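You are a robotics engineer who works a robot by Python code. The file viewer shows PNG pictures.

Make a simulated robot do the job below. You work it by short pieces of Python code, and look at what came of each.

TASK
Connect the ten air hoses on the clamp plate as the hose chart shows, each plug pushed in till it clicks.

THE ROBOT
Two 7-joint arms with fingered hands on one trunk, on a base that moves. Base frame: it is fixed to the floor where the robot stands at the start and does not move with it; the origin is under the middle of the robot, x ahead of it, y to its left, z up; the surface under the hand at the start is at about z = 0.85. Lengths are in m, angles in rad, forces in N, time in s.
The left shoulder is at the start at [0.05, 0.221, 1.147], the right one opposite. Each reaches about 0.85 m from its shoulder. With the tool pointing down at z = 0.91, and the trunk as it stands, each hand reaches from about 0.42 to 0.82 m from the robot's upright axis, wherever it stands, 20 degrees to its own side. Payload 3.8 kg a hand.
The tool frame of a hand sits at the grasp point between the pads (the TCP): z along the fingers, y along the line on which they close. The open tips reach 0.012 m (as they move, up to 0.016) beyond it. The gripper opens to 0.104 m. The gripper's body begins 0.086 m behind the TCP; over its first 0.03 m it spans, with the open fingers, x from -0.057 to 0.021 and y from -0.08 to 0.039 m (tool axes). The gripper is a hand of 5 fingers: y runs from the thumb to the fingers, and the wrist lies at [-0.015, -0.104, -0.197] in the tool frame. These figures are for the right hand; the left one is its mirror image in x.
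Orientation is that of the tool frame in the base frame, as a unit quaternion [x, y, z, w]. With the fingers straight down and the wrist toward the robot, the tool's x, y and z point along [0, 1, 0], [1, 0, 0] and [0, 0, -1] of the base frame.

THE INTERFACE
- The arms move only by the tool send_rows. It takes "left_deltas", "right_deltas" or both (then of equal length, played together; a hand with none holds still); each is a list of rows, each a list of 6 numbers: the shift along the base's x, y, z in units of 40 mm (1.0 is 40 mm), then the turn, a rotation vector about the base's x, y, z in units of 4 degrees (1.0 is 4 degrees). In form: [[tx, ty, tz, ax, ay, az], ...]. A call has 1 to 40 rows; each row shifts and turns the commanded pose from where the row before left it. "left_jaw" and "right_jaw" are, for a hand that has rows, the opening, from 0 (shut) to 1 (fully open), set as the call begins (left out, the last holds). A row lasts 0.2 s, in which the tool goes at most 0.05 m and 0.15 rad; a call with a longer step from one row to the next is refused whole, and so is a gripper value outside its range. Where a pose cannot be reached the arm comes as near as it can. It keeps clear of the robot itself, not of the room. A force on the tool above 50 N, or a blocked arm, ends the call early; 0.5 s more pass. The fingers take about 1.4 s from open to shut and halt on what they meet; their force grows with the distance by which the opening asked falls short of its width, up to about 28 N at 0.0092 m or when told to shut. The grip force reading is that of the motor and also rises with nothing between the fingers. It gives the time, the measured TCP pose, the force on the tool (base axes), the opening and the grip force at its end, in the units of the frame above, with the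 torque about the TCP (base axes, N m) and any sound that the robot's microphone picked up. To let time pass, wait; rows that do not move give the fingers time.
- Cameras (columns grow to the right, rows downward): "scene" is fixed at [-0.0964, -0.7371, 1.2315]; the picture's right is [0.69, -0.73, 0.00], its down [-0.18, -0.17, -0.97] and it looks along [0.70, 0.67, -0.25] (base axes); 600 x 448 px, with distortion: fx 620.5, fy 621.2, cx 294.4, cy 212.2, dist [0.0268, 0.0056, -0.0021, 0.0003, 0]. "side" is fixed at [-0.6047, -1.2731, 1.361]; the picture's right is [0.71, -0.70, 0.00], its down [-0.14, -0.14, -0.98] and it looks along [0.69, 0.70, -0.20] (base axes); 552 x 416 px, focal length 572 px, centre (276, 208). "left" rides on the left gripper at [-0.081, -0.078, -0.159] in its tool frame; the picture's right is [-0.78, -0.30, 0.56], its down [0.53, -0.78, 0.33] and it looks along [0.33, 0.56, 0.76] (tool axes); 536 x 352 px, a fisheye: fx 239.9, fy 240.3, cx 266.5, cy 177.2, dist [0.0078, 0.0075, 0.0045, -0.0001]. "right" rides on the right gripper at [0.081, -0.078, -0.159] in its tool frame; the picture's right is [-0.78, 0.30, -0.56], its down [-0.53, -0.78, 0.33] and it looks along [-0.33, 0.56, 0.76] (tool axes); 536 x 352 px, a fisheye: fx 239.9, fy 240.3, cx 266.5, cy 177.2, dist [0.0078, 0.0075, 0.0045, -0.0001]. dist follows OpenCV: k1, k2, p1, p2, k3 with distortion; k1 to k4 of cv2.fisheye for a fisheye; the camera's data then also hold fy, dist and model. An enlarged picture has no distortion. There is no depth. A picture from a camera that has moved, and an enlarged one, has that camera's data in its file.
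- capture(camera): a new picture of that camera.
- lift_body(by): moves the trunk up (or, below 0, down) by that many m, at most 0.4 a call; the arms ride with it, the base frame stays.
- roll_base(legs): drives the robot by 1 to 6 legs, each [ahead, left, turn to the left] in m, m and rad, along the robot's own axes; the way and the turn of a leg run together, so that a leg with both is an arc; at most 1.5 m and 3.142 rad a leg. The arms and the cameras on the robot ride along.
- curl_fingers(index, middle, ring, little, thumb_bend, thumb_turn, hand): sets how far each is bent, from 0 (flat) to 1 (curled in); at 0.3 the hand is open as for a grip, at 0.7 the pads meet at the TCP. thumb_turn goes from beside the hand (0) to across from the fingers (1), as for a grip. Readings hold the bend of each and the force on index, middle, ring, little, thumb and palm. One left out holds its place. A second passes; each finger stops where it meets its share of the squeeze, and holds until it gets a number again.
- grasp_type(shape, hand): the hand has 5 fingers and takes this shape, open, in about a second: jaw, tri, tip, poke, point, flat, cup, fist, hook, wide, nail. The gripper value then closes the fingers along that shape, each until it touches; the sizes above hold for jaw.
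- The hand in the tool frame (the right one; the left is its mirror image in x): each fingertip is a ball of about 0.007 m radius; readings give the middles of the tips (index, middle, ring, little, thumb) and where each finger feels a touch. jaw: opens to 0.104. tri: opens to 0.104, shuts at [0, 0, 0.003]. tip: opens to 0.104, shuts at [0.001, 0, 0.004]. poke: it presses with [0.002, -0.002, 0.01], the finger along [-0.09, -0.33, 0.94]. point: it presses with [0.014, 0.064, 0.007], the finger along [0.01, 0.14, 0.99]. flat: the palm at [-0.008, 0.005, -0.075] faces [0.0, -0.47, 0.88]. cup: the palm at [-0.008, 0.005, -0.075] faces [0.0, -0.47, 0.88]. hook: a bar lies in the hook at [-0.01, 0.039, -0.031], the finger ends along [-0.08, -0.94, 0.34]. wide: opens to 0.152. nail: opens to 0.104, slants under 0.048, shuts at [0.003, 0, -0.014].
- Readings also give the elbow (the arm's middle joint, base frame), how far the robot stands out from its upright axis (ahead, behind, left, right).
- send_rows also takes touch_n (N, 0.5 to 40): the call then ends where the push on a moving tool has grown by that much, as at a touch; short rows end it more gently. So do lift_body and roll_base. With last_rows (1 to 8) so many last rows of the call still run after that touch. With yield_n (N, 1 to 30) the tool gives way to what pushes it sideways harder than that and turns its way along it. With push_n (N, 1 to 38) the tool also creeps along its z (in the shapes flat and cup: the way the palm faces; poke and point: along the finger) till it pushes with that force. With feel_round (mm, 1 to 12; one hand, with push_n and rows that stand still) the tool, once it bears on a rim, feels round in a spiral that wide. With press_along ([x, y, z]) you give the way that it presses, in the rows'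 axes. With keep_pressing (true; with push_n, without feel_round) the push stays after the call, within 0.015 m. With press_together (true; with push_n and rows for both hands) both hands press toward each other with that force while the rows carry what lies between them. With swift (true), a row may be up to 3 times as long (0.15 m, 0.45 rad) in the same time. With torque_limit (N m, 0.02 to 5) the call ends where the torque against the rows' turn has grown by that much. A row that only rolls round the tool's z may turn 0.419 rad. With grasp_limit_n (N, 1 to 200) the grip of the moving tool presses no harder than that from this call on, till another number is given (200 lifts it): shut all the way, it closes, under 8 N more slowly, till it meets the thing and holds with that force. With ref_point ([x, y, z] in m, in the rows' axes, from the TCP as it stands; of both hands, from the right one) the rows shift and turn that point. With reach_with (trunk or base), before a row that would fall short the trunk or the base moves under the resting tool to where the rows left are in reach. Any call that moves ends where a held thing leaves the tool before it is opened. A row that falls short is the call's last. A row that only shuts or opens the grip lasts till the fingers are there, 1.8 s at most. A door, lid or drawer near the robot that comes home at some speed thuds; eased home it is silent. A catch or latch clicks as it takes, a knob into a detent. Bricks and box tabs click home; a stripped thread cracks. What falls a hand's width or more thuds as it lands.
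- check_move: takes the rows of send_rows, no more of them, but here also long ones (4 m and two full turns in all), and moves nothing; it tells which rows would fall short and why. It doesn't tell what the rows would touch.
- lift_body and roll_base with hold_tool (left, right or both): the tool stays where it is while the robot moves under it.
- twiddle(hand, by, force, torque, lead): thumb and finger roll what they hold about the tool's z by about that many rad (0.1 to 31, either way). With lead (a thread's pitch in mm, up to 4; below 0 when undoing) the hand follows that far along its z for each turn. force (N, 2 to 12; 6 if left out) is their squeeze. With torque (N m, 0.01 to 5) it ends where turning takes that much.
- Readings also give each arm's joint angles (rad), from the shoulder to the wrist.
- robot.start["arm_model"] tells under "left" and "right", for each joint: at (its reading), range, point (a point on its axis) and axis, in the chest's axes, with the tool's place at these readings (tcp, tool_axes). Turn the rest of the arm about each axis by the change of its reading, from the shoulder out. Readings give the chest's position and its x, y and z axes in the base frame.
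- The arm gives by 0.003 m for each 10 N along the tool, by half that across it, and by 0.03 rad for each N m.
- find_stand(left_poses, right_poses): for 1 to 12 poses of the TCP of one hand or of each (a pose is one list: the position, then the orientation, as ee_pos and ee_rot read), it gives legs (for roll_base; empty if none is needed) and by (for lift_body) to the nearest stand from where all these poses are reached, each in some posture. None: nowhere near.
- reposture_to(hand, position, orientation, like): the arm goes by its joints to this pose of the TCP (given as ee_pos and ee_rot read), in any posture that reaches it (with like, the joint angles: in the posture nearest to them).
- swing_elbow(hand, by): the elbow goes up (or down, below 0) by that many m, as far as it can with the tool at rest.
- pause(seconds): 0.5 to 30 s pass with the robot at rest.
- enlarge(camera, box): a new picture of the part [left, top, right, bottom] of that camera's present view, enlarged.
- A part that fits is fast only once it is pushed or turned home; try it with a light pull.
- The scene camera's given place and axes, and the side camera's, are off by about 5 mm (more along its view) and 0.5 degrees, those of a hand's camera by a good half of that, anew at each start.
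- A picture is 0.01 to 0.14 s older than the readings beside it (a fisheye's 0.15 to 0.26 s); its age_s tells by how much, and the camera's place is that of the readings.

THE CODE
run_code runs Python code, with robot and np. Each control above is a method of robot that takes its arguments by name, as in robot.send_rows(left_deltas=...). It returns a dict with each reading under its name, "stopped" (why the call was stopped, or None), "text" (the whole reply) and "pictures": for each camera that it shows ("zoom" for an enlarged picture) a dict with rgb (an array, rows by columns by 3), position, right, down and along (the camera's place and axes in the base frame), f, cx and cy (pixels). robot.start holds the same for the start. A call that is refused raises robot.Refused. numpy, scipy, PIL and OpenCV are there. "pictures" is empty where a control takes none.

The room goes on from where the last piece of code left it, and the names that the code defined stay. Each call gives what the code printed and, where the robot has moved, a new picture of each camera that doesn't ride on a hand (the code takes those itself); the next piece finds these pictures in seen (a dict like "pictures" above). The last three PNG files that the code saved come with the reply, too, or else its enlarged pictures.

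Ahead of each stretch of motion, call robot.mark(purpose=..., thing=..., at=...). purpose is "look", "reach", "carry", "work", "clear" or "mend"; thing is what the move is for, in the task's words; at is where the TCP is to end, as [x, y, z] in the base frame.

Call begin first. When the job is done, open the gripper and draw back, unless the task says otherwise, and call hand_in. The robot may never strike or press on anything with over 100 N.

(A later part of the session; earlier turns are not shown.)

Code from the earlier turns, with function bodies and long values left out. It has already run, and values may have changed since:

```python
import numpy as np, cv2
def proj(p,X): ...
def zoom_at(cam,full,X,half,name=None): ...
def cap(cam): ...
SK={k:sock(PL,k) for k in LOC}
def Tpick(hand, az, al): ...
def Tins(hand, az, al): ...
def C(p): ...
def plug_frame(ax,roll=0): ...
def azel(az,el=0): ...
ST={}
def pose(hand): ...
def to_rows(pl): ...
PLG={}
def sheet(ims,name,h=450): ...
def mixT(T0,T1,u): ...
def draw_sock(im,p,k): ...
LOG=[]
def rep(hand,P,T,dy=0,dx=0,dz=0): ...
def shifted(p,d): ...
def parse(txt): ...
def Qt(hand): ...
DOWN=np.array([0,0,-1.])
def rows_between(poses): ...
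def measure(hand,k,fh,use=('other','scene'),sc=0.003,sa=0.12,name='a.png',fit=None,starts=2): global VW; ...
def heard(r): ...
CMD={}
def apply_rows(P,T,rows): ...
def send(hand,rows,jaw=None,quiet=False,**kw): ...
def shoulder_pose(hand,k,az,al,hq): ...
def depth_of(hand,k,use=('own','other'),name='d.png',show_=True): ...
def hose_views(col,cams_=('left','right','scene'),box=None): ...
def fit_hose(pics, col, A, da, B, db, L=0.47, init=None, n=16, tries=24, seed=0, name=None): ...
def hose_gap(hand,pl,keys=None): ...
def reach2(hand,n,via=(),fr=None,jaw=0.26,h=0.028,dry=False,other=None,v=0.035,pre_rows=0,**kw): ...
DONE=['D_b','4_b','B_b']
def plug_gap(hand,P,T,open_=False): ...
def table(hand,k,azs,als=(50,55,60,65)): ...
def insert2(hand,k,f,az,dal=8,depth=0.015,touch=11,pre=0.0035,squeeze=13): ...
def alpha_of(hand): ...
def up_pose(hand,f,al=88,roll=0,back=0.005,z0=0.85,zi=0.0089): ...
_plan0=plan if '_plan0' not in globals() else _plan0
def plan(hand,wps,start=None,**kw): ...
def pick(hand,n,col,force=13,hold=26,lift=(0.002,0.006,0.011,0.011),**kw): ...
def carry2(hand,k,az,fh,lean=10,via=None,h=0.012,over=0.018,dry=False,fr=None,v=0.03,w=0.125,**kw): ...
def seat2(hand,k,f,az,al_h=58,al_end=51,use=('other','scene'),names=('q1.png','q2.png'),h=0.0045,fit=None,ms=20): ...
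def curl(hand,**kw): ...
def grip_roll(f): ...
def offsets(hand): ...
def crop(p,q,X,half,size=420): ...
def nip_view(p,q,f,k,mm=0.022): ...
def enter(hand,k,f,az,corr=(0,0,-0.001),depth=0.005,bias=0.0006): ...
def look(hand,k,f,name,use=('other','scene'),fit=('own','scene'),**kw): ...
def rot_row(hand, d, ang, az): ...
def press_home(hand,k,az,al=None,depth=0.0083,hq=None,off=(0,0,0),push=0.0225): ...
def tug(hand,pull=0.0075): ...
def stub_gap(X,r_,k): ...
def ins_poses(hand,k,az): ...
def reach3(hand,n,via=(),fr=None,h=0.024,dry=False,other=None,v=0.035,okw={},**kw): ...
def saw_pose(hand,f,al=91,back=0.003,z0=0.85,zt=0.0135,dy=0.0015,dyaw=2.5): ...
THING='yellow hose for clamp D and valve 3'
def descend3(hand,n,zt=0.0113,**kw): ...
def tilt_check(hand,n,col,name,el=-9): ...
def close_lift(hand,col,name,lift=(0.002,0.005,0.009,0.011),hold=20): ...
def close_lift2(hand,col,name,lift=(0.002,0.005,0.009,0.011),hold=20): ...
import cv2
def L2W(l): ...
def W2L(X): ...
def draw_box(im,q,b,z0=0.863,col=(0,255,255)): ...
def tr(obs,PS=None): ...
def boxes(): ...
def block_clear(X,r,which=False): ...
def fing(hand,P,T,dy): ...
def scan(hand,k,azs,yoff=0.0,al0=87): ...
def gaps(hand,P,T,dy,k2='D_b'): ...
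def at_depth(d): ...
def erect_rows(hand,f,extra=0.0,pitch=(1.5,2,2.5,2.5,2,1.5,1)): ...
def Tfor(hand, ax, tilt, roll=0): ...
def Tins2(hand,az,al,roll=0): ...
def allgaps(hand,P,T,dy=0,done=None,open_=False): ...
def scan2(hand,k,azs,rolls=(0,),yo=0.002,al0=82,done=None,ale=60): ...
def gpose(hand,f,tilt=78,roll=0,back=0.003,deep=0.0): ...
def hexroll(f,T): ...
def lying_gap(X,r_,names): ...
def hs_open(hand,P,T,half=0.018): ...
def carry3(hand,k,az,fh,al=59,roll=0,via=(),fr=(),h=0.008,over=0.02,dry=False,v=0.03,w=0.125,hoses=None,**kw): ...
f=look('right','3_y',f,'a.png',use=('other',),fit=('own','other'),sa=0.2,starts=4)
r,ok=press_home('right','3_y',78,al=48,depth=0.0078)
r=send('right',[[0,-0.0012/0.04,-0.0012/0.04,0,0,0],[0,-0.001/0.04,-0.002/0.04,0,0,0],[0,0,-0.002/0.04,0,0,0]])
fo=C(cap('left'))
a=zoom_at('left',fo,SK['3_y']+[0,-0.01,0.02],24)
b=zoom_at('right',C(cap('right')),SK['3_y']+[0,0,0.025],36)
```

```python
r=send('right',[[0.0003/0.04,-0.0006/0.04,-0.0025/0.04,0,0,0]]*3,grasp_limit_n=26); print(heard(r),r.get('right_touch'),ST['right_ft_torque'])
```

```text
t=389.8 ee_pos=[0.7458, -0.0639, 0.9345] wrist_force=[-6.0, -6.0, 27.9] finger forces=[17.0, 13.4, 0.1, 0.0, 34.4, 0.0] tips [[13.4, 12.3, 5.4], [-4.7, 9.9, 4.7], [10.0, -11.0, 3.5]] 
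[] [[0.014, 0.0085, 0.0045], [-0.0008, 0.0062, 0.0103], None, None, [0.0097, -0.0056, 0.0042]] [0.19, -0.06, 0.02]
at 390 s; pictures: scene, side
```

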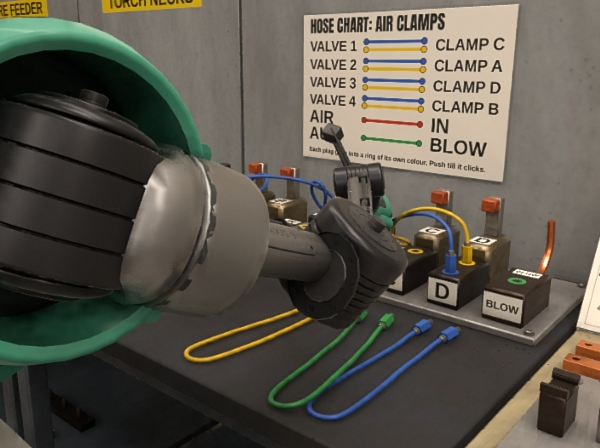

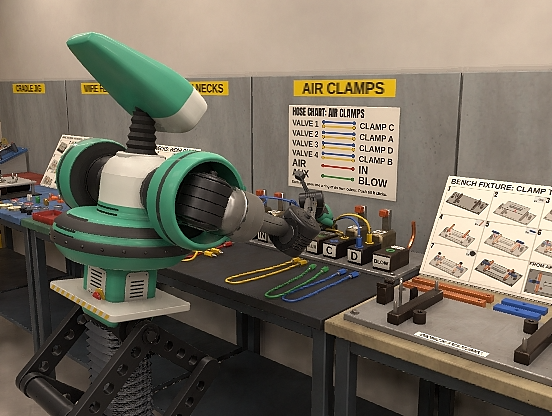

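```python
_=cap('left'); fd=depth_of('right','3_y',use=('own','other'),name='a.png')
fo=C(cap('left')); a=zoom_at('left',fo,SK['3_y']+[0,-0.01,0.02],24); b=zoom_at('right',C(cap('right')),SK['3_y']+[0,0,0.025],36)
sheet([a,b],'b.png',800)
for t in LOG:
    if 'heard' in t and 'snap' in t:
        print([l for l in t.split('\n') if l.startswith(('t:','heard')) or 'wrist_force' in l or 'finger forces' in l or 'fingertips' in l or '_touch' in l])
```

```text
[-0.5 -0.7] 374 [-0.7  0.7] 424 tip - socket [ 0.1  0.3 -8.7] lean [-2.6 -2.1] [(18.3, [0.0, 0.0, 0.0]), (17.8, [0.0, 0.0, 0.0]), (16.3, [-0.0, 0.0, 0.1])]
['t: 51.1', 'left_wrist_force: [0.4, 0.2, 0.0]', 'left_finger forces: [0.0, 0.1, 0.1, 0.0, 0.0, 0.0]', 'left_fingertips: [[-0.0057, 0.0581, 0.0034], [0.0104, 0.0596, 0.0038], [0.0285, 0.0598, -0.0005], [0.0429, 0.057, -0.0186], [0.0001, -0.0595, 0.0011]]', 'right_wrist_force: [2.5, -4.7, 20.5]', 'right_finger forces: [19.3, 0.1, 0.0, 0.1, 4.9, 0.0]', 'right_fingertips: [[0.0024, 0.0066, 0.004], [-0.0082, -0.0031, -0.0571], [-0.0251, -0.0059, -0.0638], [-0.0358, -0.0052, -0.0696], [-0.0001, -0.0097, 0.0034]]', 'right_touch: [[0.001, 0.0049, 0.0075], -, -, -, [0.0021, -0.005, 0.0052]]', 'heard: snap']
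['t: 101.1', 'left_wrist_force: [-3.8, 8.0, 13.2]', 'left_finger forces: [14.1, 16.0, 0.0, 0.1, 16.2, 0.0]', 'left_fingertips: [[-0.0075, 0.0052, 0.0037], [0.0097, -0.0024, -0.002], [0.0251, -0.0042, -0.0648], [0.0373, -0.0054, -0.0709], [-0.001, -0.0054, 0.0009]]', 'left_touch: [[-0.0107, 0.0018, 0.0053], [0.0117, -0.0016, 0.0037], -, -, [-0.0035, -0.007, 0.0073]]', 'right_wrist_force: [0.2, -0.3, 0.2]', 'right_finger forces: [0.1, 0.0, 0.0, 0.0, 0.0, 0.0]', 'right_fingertips: [[-0.0001, 0.0221, 0.0032], [-0.0082, -0.0038, -0.0479], [-0.0256, -0.0071, -0.0553], [-0.036, -0.0085, -0.0617], [-0.0003, -0.023, 0.0026]]', 'heard: snap']
['t: 207.6', 'left_wrist_force: [-1.2, 0.7, 22.6]', 'left_finger forces: [9.1, 10.2, 0.0, 0.0, 20.3, 0.0]', 'left_fingertips: [[-0.0091, 0.0078, 0.0042], [0.0088, 0.0116, 0.0019], [0.025, -0.0041, -0.0665], [0.0368, -0.0047, -0.0696], [-0.0058, -0.0084, 0.0]]', 'left_touch: [[-0.0072, 0.0052, 0.0016], [0.0083, 0.0081, 0.0035], -, -, [-0.0037, -0.0057, 0.003]]', 'right_wrist_force: [1.0, -0.2, 0.1]', 'right_finger forces: [0.1, 0.0, 0.0, 0.0, 0.0, 0.0]', 'right_fingertips: [[-0.0001, 0.0221, 0.0032], [-0.0082, -0.0038, -0.0479], [-0.0256, -0.0071, -0.0553], [-0.036, -0.0085, -0.0617], [-0.0003, -0.023, 0.0026]]', 'heard: snap']
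['t: 310.9', 'left_wrist_force: [-4.0, 1.6, 16.2]', 'left_finger forces: [8.8, 10.7, 0.0, 0.1, 19.5, 0.0]', 'left_fingertips: [[-0.0093, 0.0095, 0.0036], [0.0082, 0.0111, 0.0044], [0.0256, -0.005, -0.0649], [0.0368, -0.0056, -0.0699], [-0.0025, -0.0115, 0.003]]', 'left_touch: [[-0.0078, 0.0052, 0.0042], [0.0059, 0.0076, 0.008], -, -, [-0.0016, -0.0066, 0.003]]', 'right_wrist_force: [0.8, -0.6, -0.1]', 'right_finger forces: [0.0, 0.0, 0.0, 0.0, 0.1, 0.1]', 'right_fingertips: [[-0.0001, 0.0221, 0.0032], [-0.0082, -0.0038, -0.0479], [-0.0256, -0.0071, -0.0553], [-0.036, -0.0085, -0.0617], [-0.0003, -0.023, 0.0026]]', 'heard: snap']
['t: 365.9', 'left_wrist_force: [0.3, -0.7, -0.1]', 'left_finger forces: [0.0, 0.0, 0.1, 0.1, 0.1, 0.0]', 'left_fingertips: [[-0.009, 0.018, 0.0041], [0.0084, 0.0192, 0.0043], [0.0253, -0.0069, -0.0553], [0.0371, -0.0076, -0.0616], [-0.0003, -0.0205, 0.0026]]', 'right_wrist_force: [0.5, -2.3, 18.8]', 'right_finger forces: [11.9, 11.7, 0.1, 0.0, 18.6, 0.0]', 'right_fingertips: [[0.0091, 0.0089, 0.0044], [-0.0087, 0.0108, 0.005], [-0.0247, -0.0051, -0.0644], [-0.037, -0.0048, -0.0694], [0.0004, -0.0119, 0.0025]]', 'right_touch: [[0.007, 0.0064, 0.0044], [-0.0068, 0.0091, 0.0114], -, -, [0.0019, -0.0074, 0.0052]]', 'heard: snap']
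at 390 s; pictures: a.png, b.png
```

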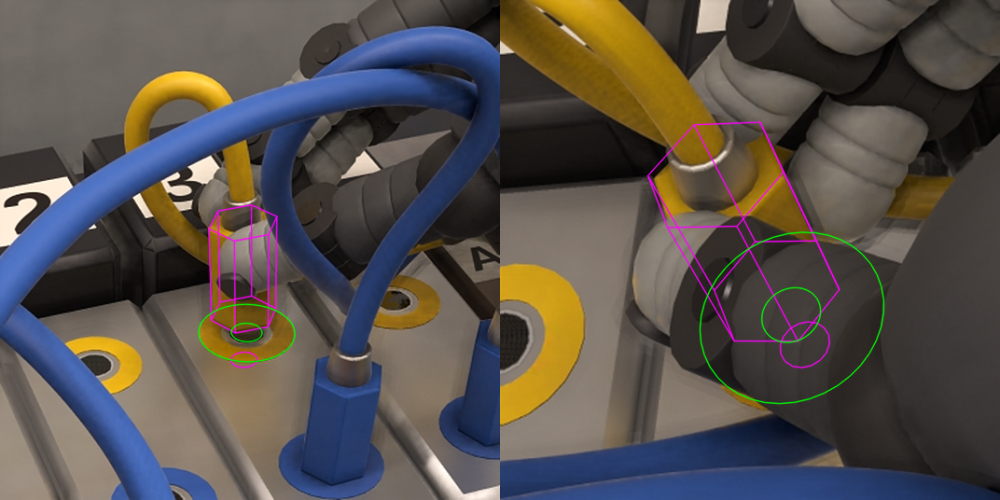

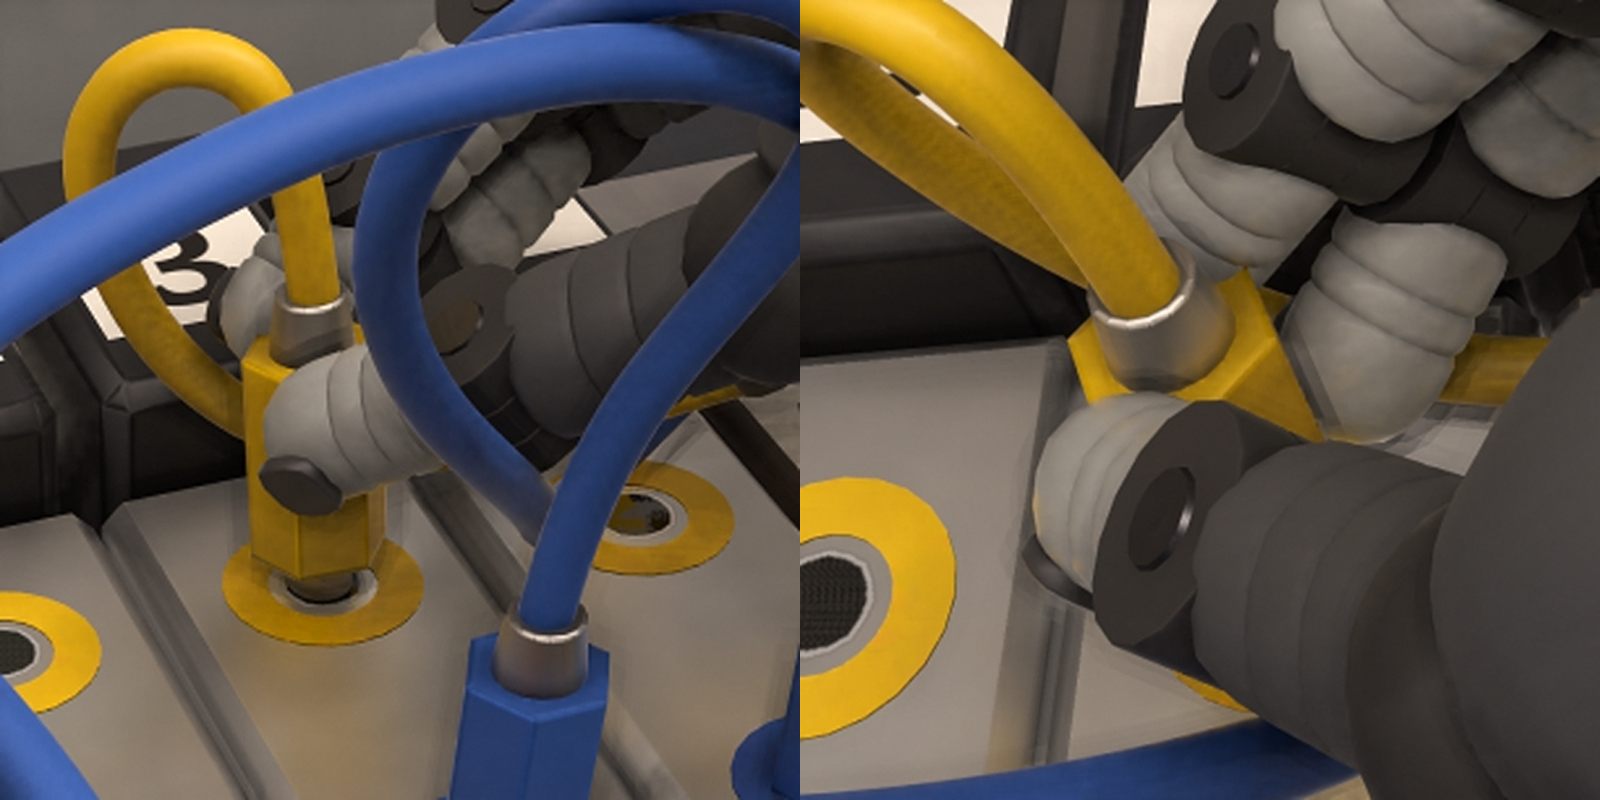

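```python
def regrip(hand,k,az,al,hq,off=(0,0,0),lim=20,roll=0):
    T2=Tins2(hand,az,al,roll); P2=SK[k]+[0,0,hq]-T2@Qt(hand)+np.array(off); P,T=pose(hand); Pc,Tc=CMD[hand]
    rows=rows_between([(Pc,Tc),(P,T),(P,T)])+to_rows(_plan0(hand,[(P2,T2)],v=0.008,w=0.08,start=(P,T)))
    r=send(hand,rows,jaw=0.2)
    return send(hand,[[0]*6]*2,jaw=0.0,grasp_limit_n=lim)
robot.mark(purpose='mend',thing=THING,at=list(map(float,SK['3_y']+[0,0,0.032])))
r=regrip('right','3_y',78,41,0.035,lim=22); print(r.get('right_touch'))
_=cap('left'); fo=C(cap('left')); a=zoom_at('left',fo,SK['3_y']+[0,-0.01,0.025],26); b=zoom_at('right',C(cap('right')),SK['3_y']+[0,0,0.025],36)
sheet([a,b],'b.png',700)
```

```text
t=391.4 ee_pos=[0.7423, -0.0568, 0.9501] wrist_force=[0.1, 0.3, 0.3] finger forces=[0.1, 0.0, 0.1, 0.1, 0.0, 0.1] tips [[8.1, 17.1, 4.2], [-7.3, 18.1, 3.7], [0.3, -20.2, 3.2]] 
t=392.8 ee_pos=[0.7419, -0.0573, 0.9505] wrist_force=[0.2, -0.3, 1.4] finger forces=[8.6, 11.8, 0.1, 0.0, 17.3, 0.0] tips [[8.0, 8.0, 4.4], [-9.3, 12.1, 3.4], [0.0, -7.6, 2.6]] 
[[0.0044, 0.0044, 0.0039], [-0.0064, 0.009, 0.0074], None, None, [-0.0004, -0.0039, 0.0035]]
at 393 s; pictures: scene, side, b.png
```

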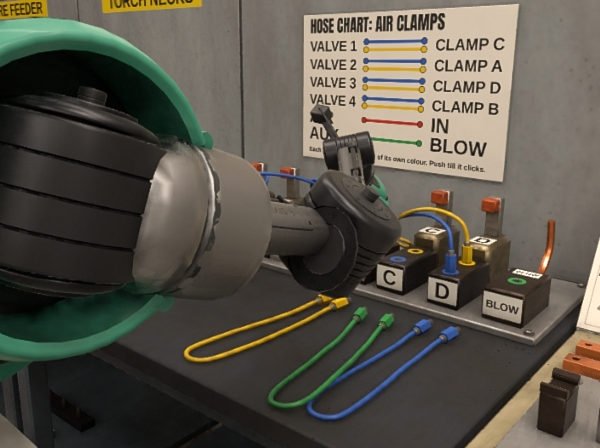

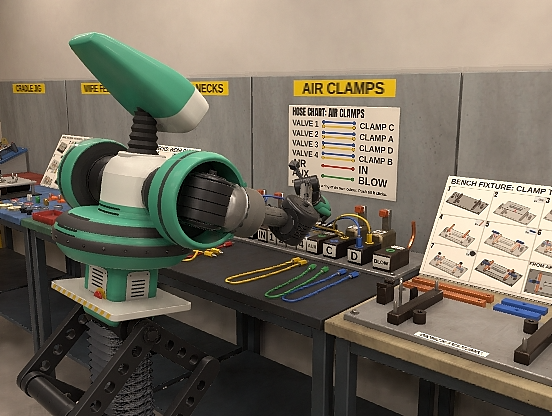

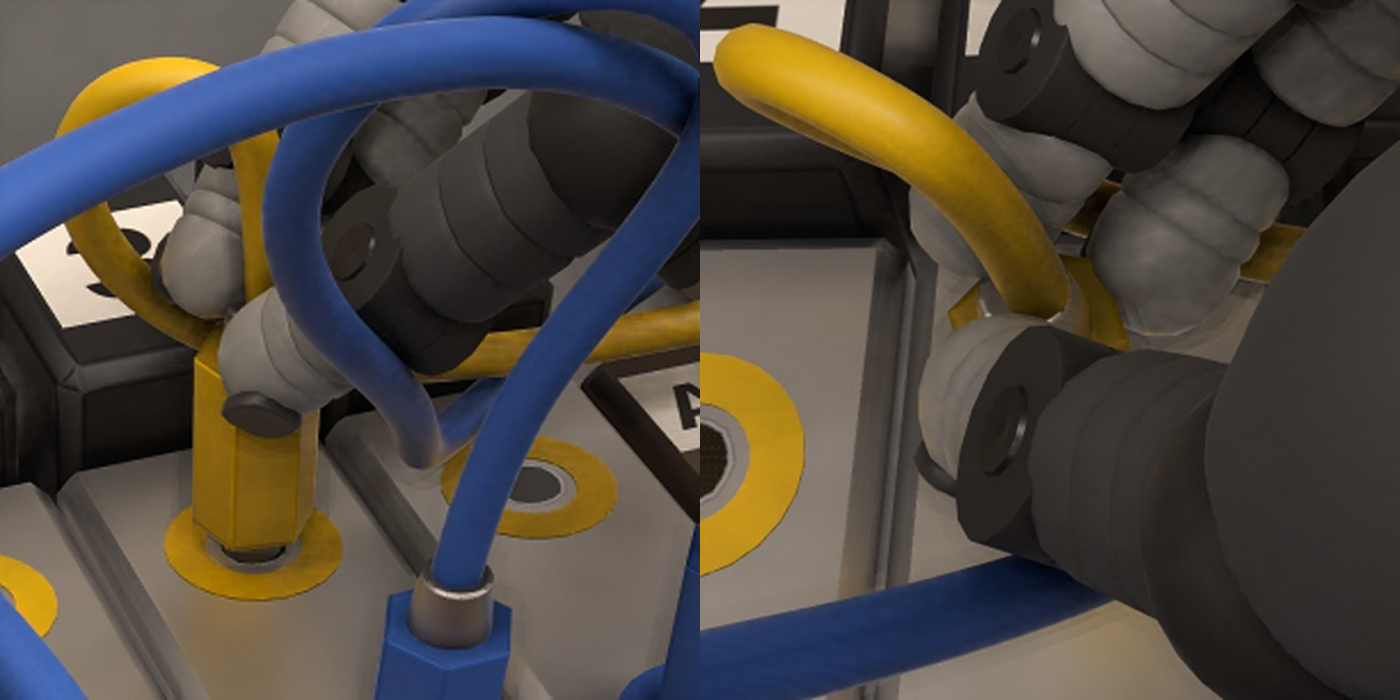

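```python
robot.mark(purpose='work',thing=THING,at=list(map(float,pose('right')[0]-[0,0,0.009])))
d=(-0.003*azel(78)+[0,0,-0.026])/6
r=send('right',[[*map(float,d/0.04),0,0,0]]*6); print(heard(r),r.get('right_touch'),ST['right_ft_torque'])
```

```text
t=394.4 ee_pos=[0.7418, -0.0612, 0.941] wrist_force=[0.3, -1.2, 27.0] finger forces=[12.5, 15.7, 0.0, 0.0, 29.8, 0.0] tips [[9.3, 8.9, 5.3], [-7.9, 12.6, 3.5], [3.6, -7.1, 2.1]] ['heard: snap']
['heard: snap'] [[0.0081, 0.005, 0.0035], [-0.0044, 0.0094, 0.0085], None, None, [0.0015, -0.003, 0.0034]] [0.02, -0.07, -0.02]
at 394 s; pictures: scene, side
```

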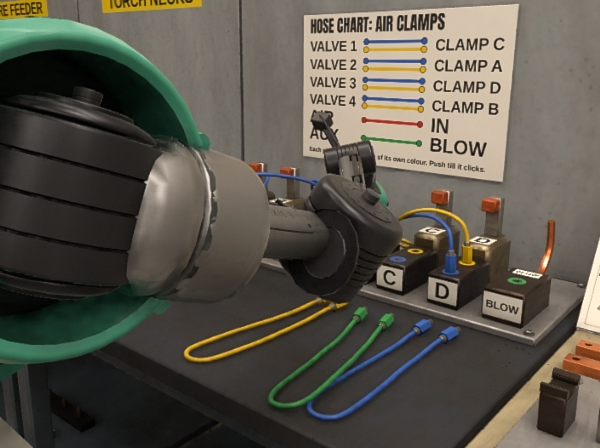

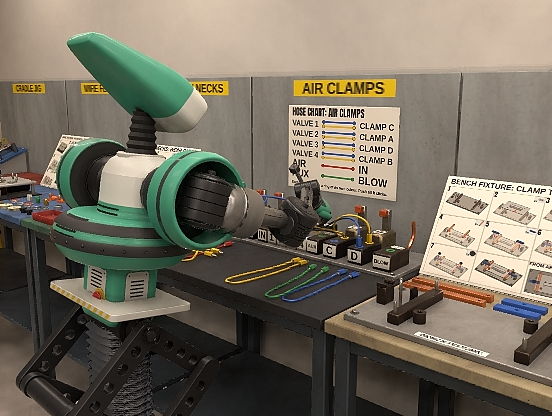

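```python
r=tug('right',0.008); Fz=ST['right_wrist_force'][2]
_=cap('left'); fd=depth_of('right','3_y',use=('own','other'),name='a.png')
def release(hand,az,wps=(),jaw=0.2,back=0.028,up=0.016,dry=False,v=0.03):
    Pc,Tc=CMD[hand]; P,T=pose(hand); P0=P-[0,0,0.002]; w1=P0-back*azel(az)+[0,0,up]
    pl=_plan0(hand,[(w1,T)]+list(wps),v=v,start=(P0,T))
    if dry: return pl
    robot.mark(purpose='clear',thing=THING,at=list(map(float,pl[0][-1][0])))
    return send(hand,rows_between([(Pc,Tc),(P0,T),(P0,T)])+to_rows(pl),jaw=jaw,grasp_limit_n=200)
print(Fz,fd['tip']-SK['3_y'])
for n in('y1a','y1b'):
    Pg,Tg=saw_pose('right',PLG[n],al=94,zt=0.013); print(n,np.round(PLG[n]['c'],3),PLG[n]['az'],rep('right',Pg,Tg,dy=0.25))
for k,az,h in(('B_y',66,'right'),('4_y',78,'right'),('2_y',-78,'left'),('A_y',-58,'left')):
    T=Tins(h,az,58); print(k,rep(h,SK[k]+[0,0,0.03],T,dy=0.25), rep(h,SK[k]+[0,0,0.03],Tins(h,az,41),dy=0.25))
```

```text
t=395.3 ee_pos=[0.7443, -0.0601, 0.9438] wrist_force=[-3.7, 1.0, 0.0] finger forces=[7.3, 11.7, 0.1, 0.0, 19.1, 0.0] tips [[9.0, 7.6, 4.3], [-7.9, 12.6, 3.5], [0.8, -6.5, 1.3]] 
[0.9 0.5] 407 [0.2 1. ] 514 tip - socket [  0.    0.1 -13.6] lean [ 1.3 -0.6] [(12.0, [0.0, 0.0, 0.0]), (11.7, [-0.0, 0.0, 0.0]), (11.0, [-0.0, 0.0, 0.0])]
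0.0 [ 3.81476125e-05  1.29468113e-04 -1.35959337e-02]
y1a [0.487 0.097 0.857] -68.28157679876676 ([1.24, 0.56, -1.36, 2.01, 0.65, -1.31, 1.11], 0.51, [0.31, -0.28, 1.03])
y1b [0.452 0.087 0.857] -73.03089770890162 ([1.23, 0.59, -1.4, 2.14, 0.59, -1.41, 1.27], 0.37, [0.3, -0.29, 1.03])
B_y ([1.07, 0.2, -0.9, 1.25, 0.35, -0.71, 1.7], 0.61, [0.31, -0.19, 0.99]) ([1.29, 0.16, -1.06, 1.15, 0.49, -0.96, 1.61], 0.56, [0.34, -0.17, 1.04])
4_y ([1.07, 0.6, -0.7, 1.1, 1.51, -0.69, 0.54], 1.0, [0.28, -0.3, 1.01]) ([1.21, 0.61, -0.86, 1.14, 1.21, -0.83, 0.74], 1.01, [0.3, -0.3, 1.04])
2_y ([1.22, 0.19, -1.03, 1.04, 0.85, -0.53, 1.31], 0.59, [0.33, 0.32, 1.02]) ([1.36, 0.11, -1.1, 0.96, 0.79, -0.79, 1.28], 0.52, [0.35, 0.3, 1.06])
A_y ([0.94, 0.69, -0.78, 1.51, 0.61, -0.65, 1.62], 1.0, [0.26, 0.46, 1.0]) ([1.15, 0.66, -0.93, 1.47, 0.65, -0.95, 1.52], 1.05, [0.29, 0.45, 1.03])
at 395 s; pictures: scene, side, a.png
```

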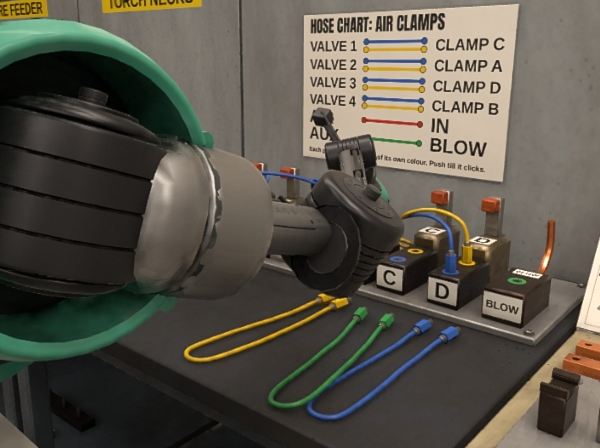

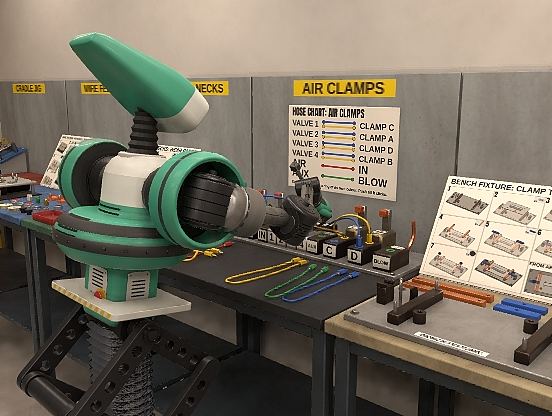

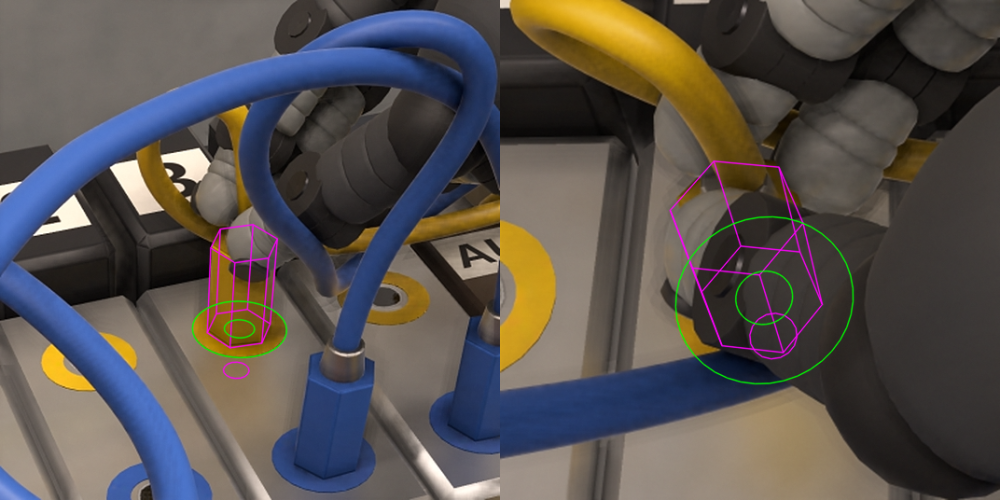

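```python
r=send('right',[[0,0,0.003/0.04,0,0,0]]*2); Fz=ST['right_wrist_force'][2]; z=pose('right')[0][2]
if Fz<-3 and z<0.9485:
    DONE.append('3_y')
    P,T=pose('right'); Tn=Tpick('right',-80,80)
    r=release('right',78,[([0.70,-0.125,1.05],T),([0.62,-0.16,1.13],mixT(T,Tn,0.4)),([0.50,-0.17,1.12],Tn)],up=0.03,back=0.022,v=0.035)
    S1=cap('scene'); D1=cap('side'); pl_=cap('left'); pr_=cap('right'); sheet([pl_,pr_],'b.png',520)
```

```text
t=396.2 ee_pos=[0.7446, -0.0583, 0.9493] wrist_force=[-1.4, 0.2, -4.7] finger forces=[3.2, 11.4, 0.0, 0.0, 14.7, 0.0] tips [[9.2, 6.2, 3.0], [-8.5, 10.8, 3.6], [-0.6, -6.7, 2.0]]
at 396 s; pictures: scene, side
```

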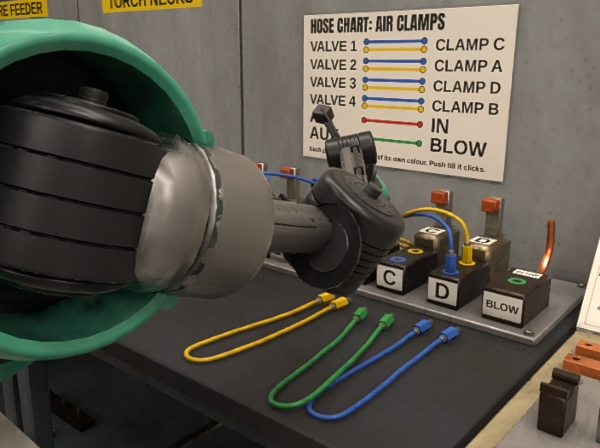

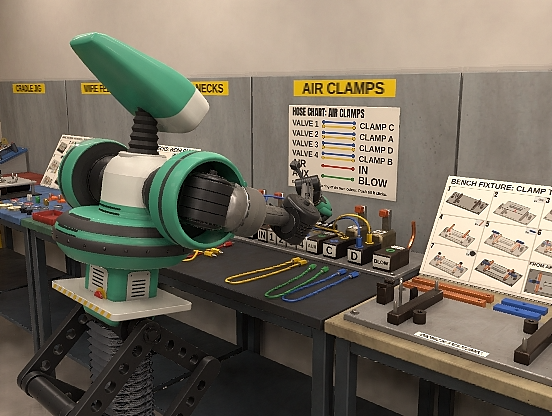

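```python
_=cap('left'); fd=depth_of('right','3_y',use=('own','other'),name='a.png')
if fd['tip'][2]-SK['3_y'][2]<-0.0122:
    DONE.append('3_y')
    P,T=pose('right'); Tn=Tpick('right',-80,80)
    r=release('right',78,[([0.70,-0.125,1.05],T),([0.62,-0.16,1.13],mixT(T,Tn,0.4)),([0.50,-0.17,1.12],Tn)],up=0.03,back=0.022,v=0.035)
    S1=cap('scene'); D1=cap('side'); pl_=cap('left'); pr_=cap('right'); sheet([pl_,pr_],'b.png',520)
```

```text
[0.5 1.6] 411 [-0.7  0.7] 512 tip - socket [ -1.3   0.7 -10.4] lean [-1.2  0.4] [(20.6, [0.0, 0.0, 0.0]), (19.8, [-0.0, -0.0, -0.0]), (18.9, [0.0, 0.0, -0.0])]
at 396 s; pictures: a.png
```

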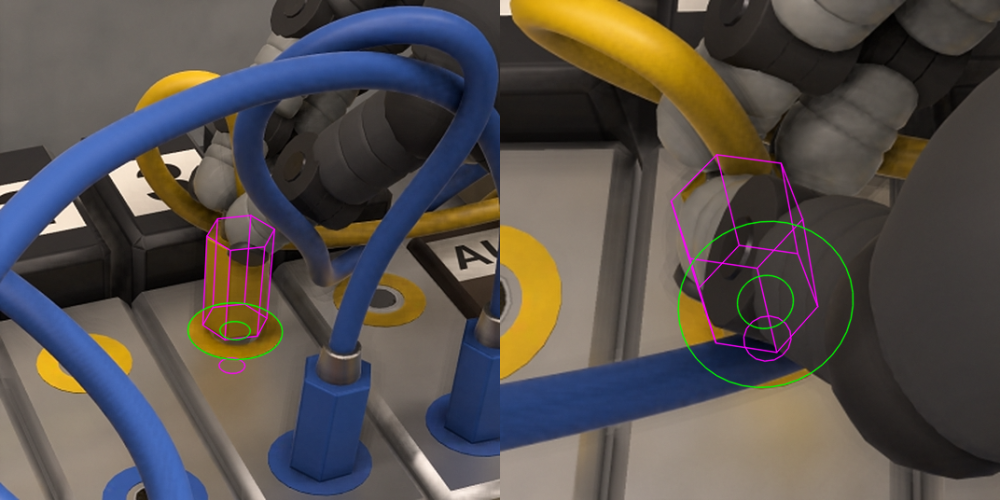

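```python
fo=C(cap('left')); a=zoom_at('left',fo,SK['3_y']+[0,0,0.008],12); b=zoom_at('left',fo,SK['3_b']+[0,0,0.008],14)
sheet([a,b],'b.png',700); print(ST['right_wrist_force'],ST['right_mean force'] if 'right_mean force' in ST else '')
```

```text
[-1.4, 0.2, -4.7] [0.49, -0.33, 0.94]
at 396 s; pictures: b.png
```

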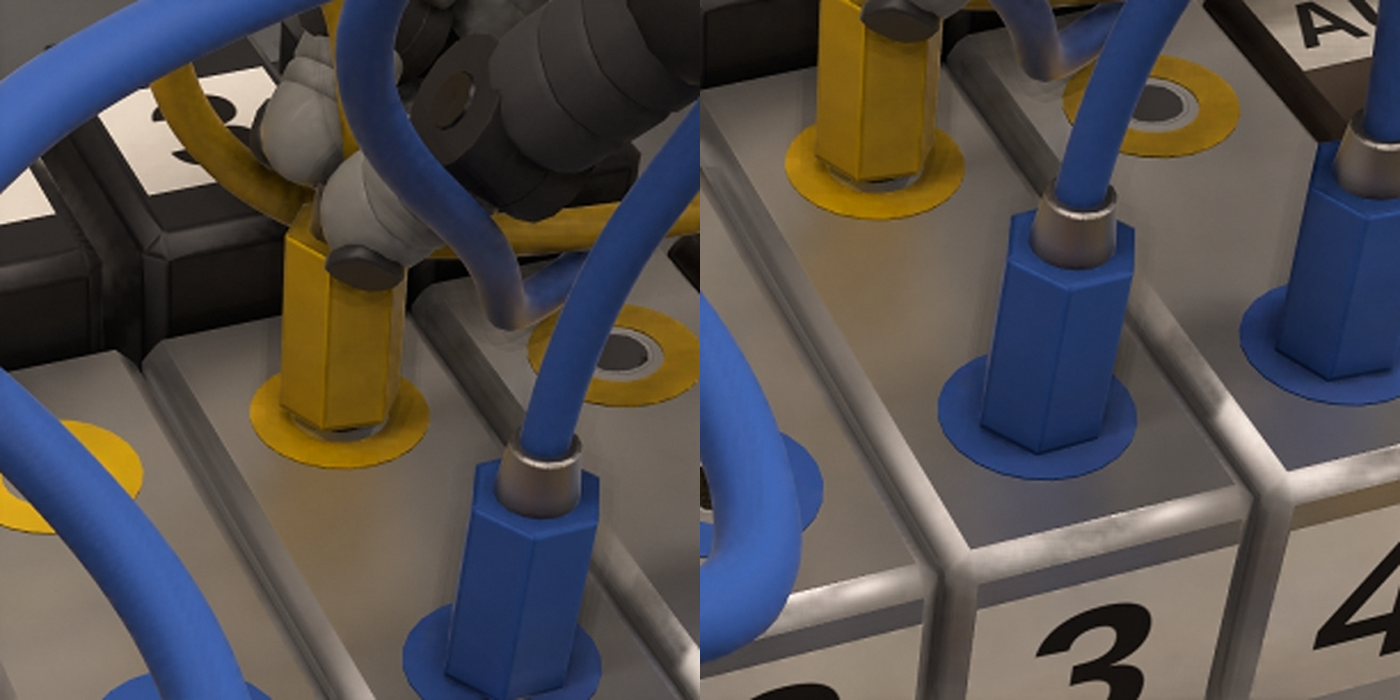

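```python
robot.mark(purpose='work',thing=THING,at=list(map(float,pose('right')[0]+[0,0,0.003])))
r=send('right',[[0,0,0.002/0.04,0,0,0]]*2+[[0]*6]*2); print(r.get('right_mean force'),r.get('right_touch'))
_=cap('left'); fo=C(cap('left')); a=zoom_at('left',fo,SK['3_y']+[0,0,0.012],14); sheet([a],'b.png',600)
fd=depth_of('right','3_y',use=('own','other'),name=None)
```

```text
t=397.5 ee_pos=[0.7426, -0.0619, 0.9581] wrist_force=[1.0, 0.0, 1.3] finger forces=[8.0, 10.6, 0.0, 0.0, 12.8, 0.1] tips [[9.5, 7.3, 4.7], [-8.8, 12.2, 5.1], [1.2, -6.9, 3.2]] ['heard: pop']
[0.71, 0.11, 0.92] [[0.0047, 0.0049, 0.0056], [-0.0062, 0.0084, 0.0103], None, None, [0.0013, -0.0011, 0.0046]]
[-0.4 -0.4] 408 [-0.9  0.9] 509 tip - socket [-0.3  0.4 -1.3] lean [-0.   1.2] [(26.3, [0.0, 0.0, 0.0]), (26.3, [0.1, -0.0, -0.0]), (26.1, [0.0, 0.0, 0.0])]
at 398 s; pictures: scene, side, b.png
```

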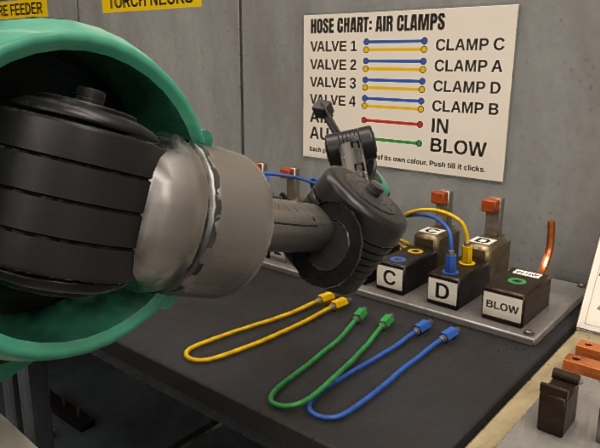

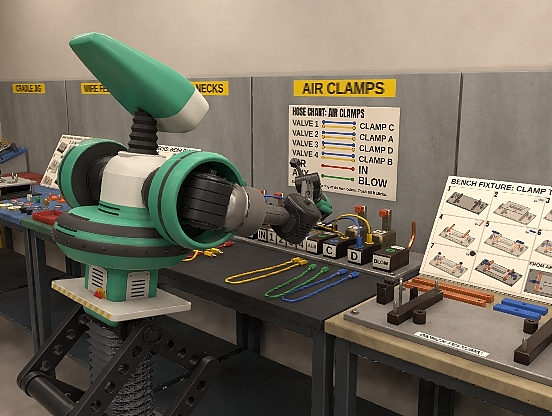

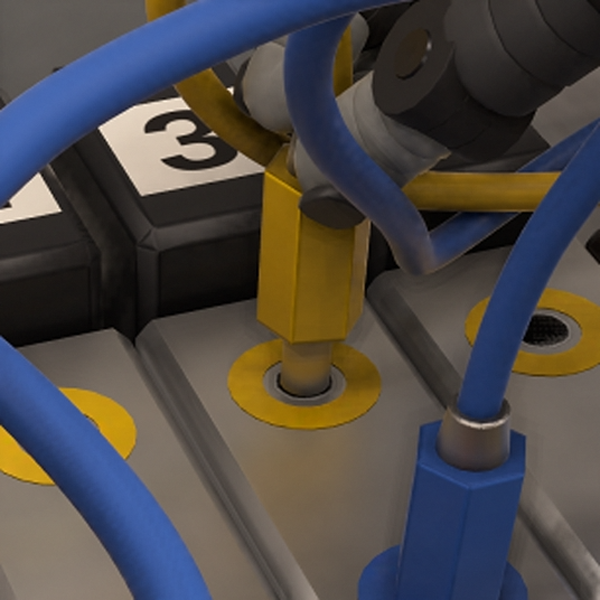

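```python
robot.mark(purpose='work',thing=THING,at=list(map(float,pose('right')[0]+[0,0,0.005])))
r=send('right',[[0,0,0.0027/0.04,0,0,0]]*2); print(r.get('right_touch'))
P,T=pose('right'); f['ct']=T.T@(SK['3_y']+[0,0,0.031]-P); f['at']=T.T@DOWN
_=cap('left'); f=look('right','3_y',f,'a.png',use=('other',),fit=('own','other'),sa=0.08,starts=3)
for i,t in enumerate(LOG):
    if 'snap' in t:
        for t2 in LOG[i:i+4]: print([l for l in t2.split('\n') if l.startswith(('t:','heard')) or 'wrist_force' in l or 'ee_pos' in l])
        print()
```

```text
t=398.4 ee_pos=[0.7435, -0.0615, 0.9626] wrist_force=[-0.6, 0.1, 0.1] finger forces=[5.9, 10.2, 0.0, 0.0, 13.2, 0.0] tips [[9.5, 7.3, 4.7], [-8.6, 11.3, 3.5], [-0.4, -6.9, 3.8]] 
[[0.0046, 0.0052, 0.0069], [-0.0043, 0.0086, 0.0089], None, None, [0.0002, -0.0023, 0.0052]]
held: centre [-9.5 -2.3 18.7] tilt 42.8 side -2.8 alts [(12.2, [0.0, 0.0, 0.0]), (12.1, [0.0, -0.0, -0.0]), (11.1, [0.0, -0.0, -0.0])]
own shift [-1.3  1.1] 516 other [-1.  -0.1] 783 | tip - socket (mm) [-3.4 -1.1  3.6] lean (deg) [-3.3 -0.9]
['t: 51.1', 'left_ee_pos: [0.5299, 0.2817, 1.184]', 'left_wrist_force: [0.4, 0.2, 0.0]', 'right_ee_pos: [0.7014, -0.3034, 0.946]', 'right_wrist_force: [2.5, -4.7, 20.5]', 'heard: snap']
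['t: 52.0', 'left_ee_pos: [0.5306, 0.2798, 1.1815]', 'left_wrist_force: [0.7, 0.7, 0.7]', 'right_ee_pos: [0.7018, -0.3034, 0.9475]', 'right_wrist_force: [1.4, -3.4, 7.0]']
['t: 53.0', 'left_ee_pos: [0.5324, 0.2794, 1.1828]', 'left_wrist_force: [0.1, 0.7, -0.2]', 'right_ee_pos: [0.7003, -0.3032, 0.9515]', 'right_wrist_force: [0.7, -3.3, -4.9]']
['t: 54.9', 'left_ee_pos: [0.5322, 0.2799, 1.1823]', 'left_wrist_force: [0.5, 0.2, -0.2]', 'right_ee_pos: [0.701, -0.3031, 0.9537]', 'right_wrist_force: [0.7, -0.3, -0.2]']

['t: 101.1', 'left_ee_pos: [0.6899, -0.0873, 0.9233]', 'left_wrist_force: [-3.8, 8.0, 13.2]', 'right_ee_pos: [0.6487, -0.4705, 1.0417]', 'right_wrist_force: [0.2, -0.3, 0.2]', 'heard: snap']
['t: 104.2', 'left_ee_pos: [0.6691, -0.0469, 1.0103]', 'left_wrist_force: [-0.3, 0.0, -0.4]', 'right_ee_pos: [0.6508, -0.471, 1.0412]', 'right_wrist_force: [-0.7, 0.2, 0.4]']
['t: 121.5', 'left_ee_pos: [0.6187, -0.0987, 0.9074]', 'left_wrist_force: [0.9, 0.1, -0.8]', 'right_ee_pos: [0.6508, -0.471, 1.0411]', 'right_wrist_force: [-0.9, 0.1, -0.2]']
['t: 122.7', 'left_ee_pos: [0.6209, -0.0892, 0.8659]', 'left_wrist_force: [0.4, -0.6, 0.9]', 'right_ee_pos: [0.6507, -0.4711, 1.0413]', 'right_wrist_force: [0.2, 0.4, 0.6]']

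['t: 207.6', 'left_ee_pos: [0.6777, 0.1352, 0.9383]', 'left_wrist_force: [-1.2, 0.7, 22.6]', 'right_ee_pos: [0.648, -0.472, 1.0413]', 'right_wrist_force: [1.0, -0.2, 0.1]', 'heard: snap']
['t: 208.7', 'left_ee_pos: [0.6792, 0.1344, 0.9422]', 'left_wrist_force: [-0.9, 0.5, -0.2]', 'right_ee_pos: [0.6505, -0.4705, 1.0415]', 'right_wrist_force: [0.6, -0.3, -0.9]']
['t: 211.5', 'left_ee_pos: [0.6177, 0.1673, 1.0307]', 'left_wrist_force: [-0.6, 0.7, -0.3]', 'right_ee_pos: [0.6506, -0.47, 1.0407]', 'right_wrist_force: [-1.1, -0.4, -0.4]']
['t: 214.9', 'left_ee_pos: [0.5703, -0.1206, 0.8898]', 'left_wrist_force: [-0.7, -0.3, -0.2]', 'right_ee_pos: [0.6507, -0.47, 1.0407]', 'right_wrist_force: [-0.2, 0.3, -0.3]']

['t: 310.9', 'left_ee_pos: [0.6889, -0.0563, 0.9377]', 'left_wrist_force: [-4.0, 1.6, 16.2]', 'right_ee_pos: [0.6478, -0.4707, 1.0421]', 'right_wrist_force: [0.8, -0.6, -0.1]', 'heard: snap']
['t: 311.9', 'left_ee_pos: [0.6889, -0.0564, 0.942]', 'left_wrist_force: [-2.2, 1.2, 0.1]', 'right_ee_pos: [0.6516, -0.4697, 1.0401]', 'right_wrist_force: [-0.3, -0.2, 0.4]']
['t: 315.1', 'left_ee_pos: [0.5612, 0.0296, 0.9605]', 'left_wrist_force: [0.4, -0.6, -0.1]', 'right_ee_pos: [0.651, -0.4711, 1.0419]', 'right_wrist_force: [0.4, 0.3, -0.5]']
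['t: 317.3', 'left_ee_pos: [0.5612, 0.0293, 0.9609]', 'left_wrist_force: [-0.7, -0.6, 0.1]', 'right_ee_pos: [0.651, -0.4711, 1.042]', 'right_wrist_force: [-0.2, 0.3, 0.3]']

['t: 365.9', 'left_ee_pos: [0.5594, 0.0278, 0.961]', 'left_wrist_force: [0.3, -0.7, -0.1]', 'right_ee_pos: [0.7561, -0.3, 0.9378]', 'right_wrist_force: [0.5, -2.3, 18.8]', 'heard: snap']
['t: 367.0', 'left_ee_pos: [0.5635, 0.0289, 0.9591]', 'left_wrist_force: [0.1, -0.6, -0.3]', 'right_ee_pos: [0.7569, -0.3003, 0.9418]', 'right_wrist_force: [-0.4, -0.6, -10.6]']
['t: 368.7', 'left_ee_pos: [0.5615, 0.028, 0.9603]', 'left_wrist_force: [0.2, -0.7, -0.3]', 'right_ee_pos: [0.7443, -0.3279, 0.9539]', 'right_wrist_force: [0.0, 0.9, 0.5]']
['t: 371.0', 'left_ee_pos: [0.5615, 0.028, 0.9604]', 'left_wrist_force: [-0.1, -1.1, -0.5]', 'right_ee_pos: [0.6481, -0.3538, 0.8915]', 'right_wrist_force: [-0.7, -0.3, 0.0]']

['t: 394.4', 'left_ee_pos: [0.5585, 0.0291, 0.9605]', 'left_wrist_force: [0.7, 0.7, -0.2]', 'right_ee_pos: [0.7418, -0.0612, 0.941]', 'right_wrist_force: [0.3, -1.2, 27.0]', 'heard: snap']
['t: 395.3', 'left_ee_pos: [0.5623, 0.0298, 0.9601]', 'left_wrist_force: [-0.3, 0.5, -0.1]', 'right_ee_pos: [0.7443, -0.0601, 0.9438]', 'right_wrist_force: [-3.7, 1.0, 0.0]']
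['t: 396.2', 'left_ee_pos: [0.5623, 0.0286, 0.9606]', 'left_wrist_force: [-0.2, -0.1, -0.1]', 'right_ee_pos: [0.7446, -0.0583, 0.9493]', 'right_wrist_force: [-1.4, 0.2, -4.7]']
['t: 397.5', 'left_ee_pos: [0.5623, 0.0293, 0.9599]', 'left_wrist_force: [0.4, 0.4, -0.2]', 'right_ee_pos: [0.7426, -0.0619, 0.9581]', 'right_wrist_force: [1.0, 0.0, 1.3]', 'heard: pop']
at 398 s; pictures: scene, side, a.png
```

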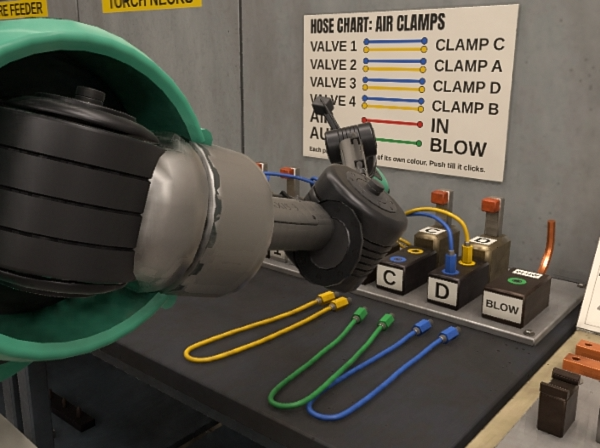

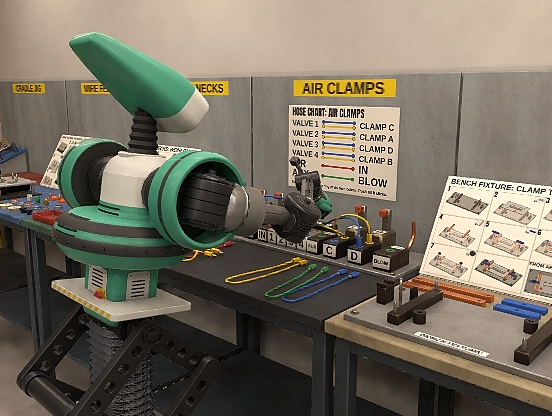

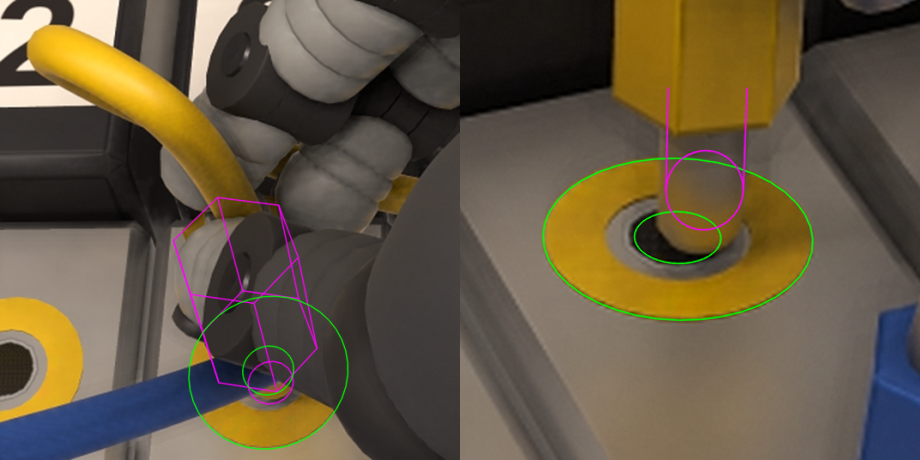

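```python
po,qo=VW['own']; pl2,ql2=VW['other']
a=zoom_at('right',C(cap('right')),SK['3_y']+[0,0,0.002],16); q=shifted(a,f['d']); im=a['rgb'].copy(); draw_sock(im,q,'3_y') if False else None
b=zoom_at('left',C(cap('left')),SK['3_y']+[0,0,0.006],9)
def circ(im,q,c,r,col,ax=DOWN):
    _,u,v=plug_frame(np.array(ax)); U=proj(q,np.array([c+r*(np.cos(t)*u+np.sin(t)*v) for t in np.linspace(0,6.283,40)])); cv2.polylines(im,[np.round(U*16).astype(np.int32)],True,col,1,cv2.LINE_AA,4)
circ(im,q,SK['3_y'],0.0045,(0,255,0)); circ(im,q,SK['3_y'],0.014,(0,255,0))
sheet([im,b['rgb']],'b.png',600); print(q['right'],q['down'],q['f']/np.linalg.norm(q['position']-SK['3_y'])/1000, b['right'],b['down'],b['f']/np.linalg.norm(b['position']-SK['3_y'])/1000,a['rgb'].shape,b['rgb'].shape)
```

```text
[ 0.08786131 -0.9918795  -0.09195356] [-0.80098043 -0.01546744 -0.5984907 ] 8.212670922208526 [-0.2455 -0.9692 -0.0219] [-0.7284  0.1993 -0.6554] 5.391802251576441 (536, 536, 3) (536, 536, 3)
at 398 s; pictures: b.png
```

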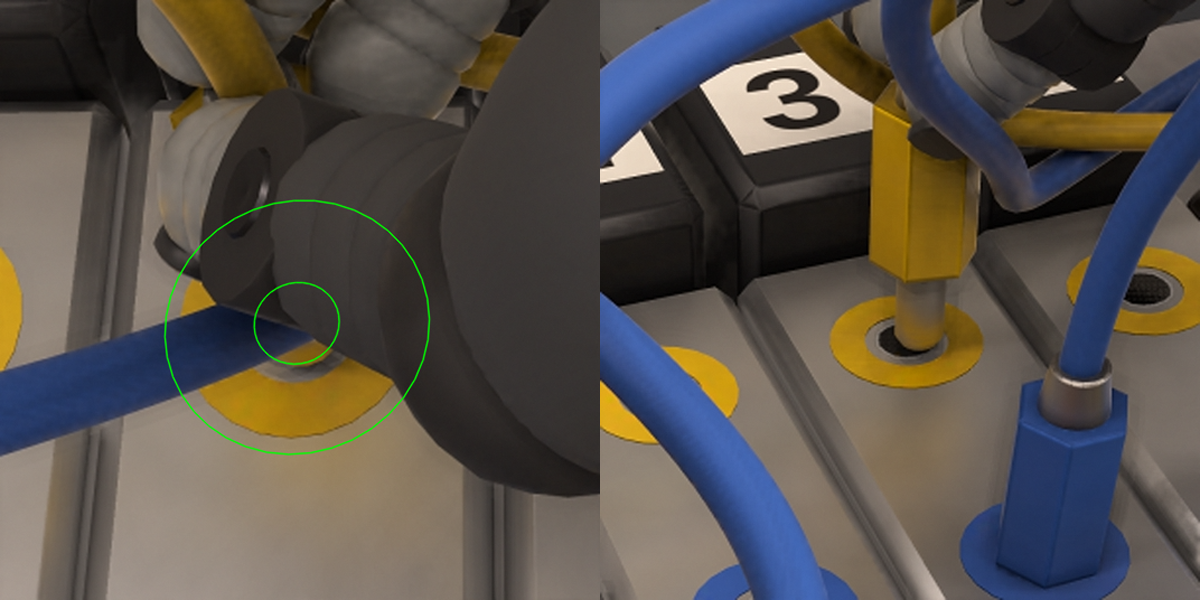

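```python
rows=[[0.0018/0.04,0.0019/0.04,0,0,0,0]]+[[0,0,-0.003/0.04,0,0,0]]*4
robot.mark(purpose='work',thing=THING,at=list(map(float,pose('right')[0]+[0.002,0.002,-0.012])))
r=send('right',rows,grasp_limit_n=22); print(r.get('right_touch'))
_=cap('left'); b=zoom_at('left',C(cap('left')),SK['3_y']+[0,0,0.012],11); sheet([b],'b.png',600)
fd=depth_of('right','3_y',use=('own','other'),name=None)
```

```text
t=399.8 ee_pos=[0.7461, -0.0602, 0.9536] wrist_force=[1.1, -0.5, 3.5] finger forces=[9.9, 14.7, 0.0, 0.1, 17.3, 0.0] tips [[8.5, 7.0, 4.4], [-8.6, 11.3, 3.5], [0.0, -5.8, 3.6]] 
[[0.005, 0.0056, 0.0064], [-0.0065, 0.0082, 0.0081], None, None, [-0.0004, -0.0016, 0.0053]]
[-0.6 -0.4] 410 [-0.8  0.3] 515 tip - socket [ 0.   0.1 -4.9] lean [-1.5 -1.2] [(19.2, [0.0, 0.0, 0.0]), (18.5, [0.5, 0.2, -0.3]), (18.4, [-0.6, 0.5, -0.4])]
at 400 s; pictures: scene, side, b.png
```

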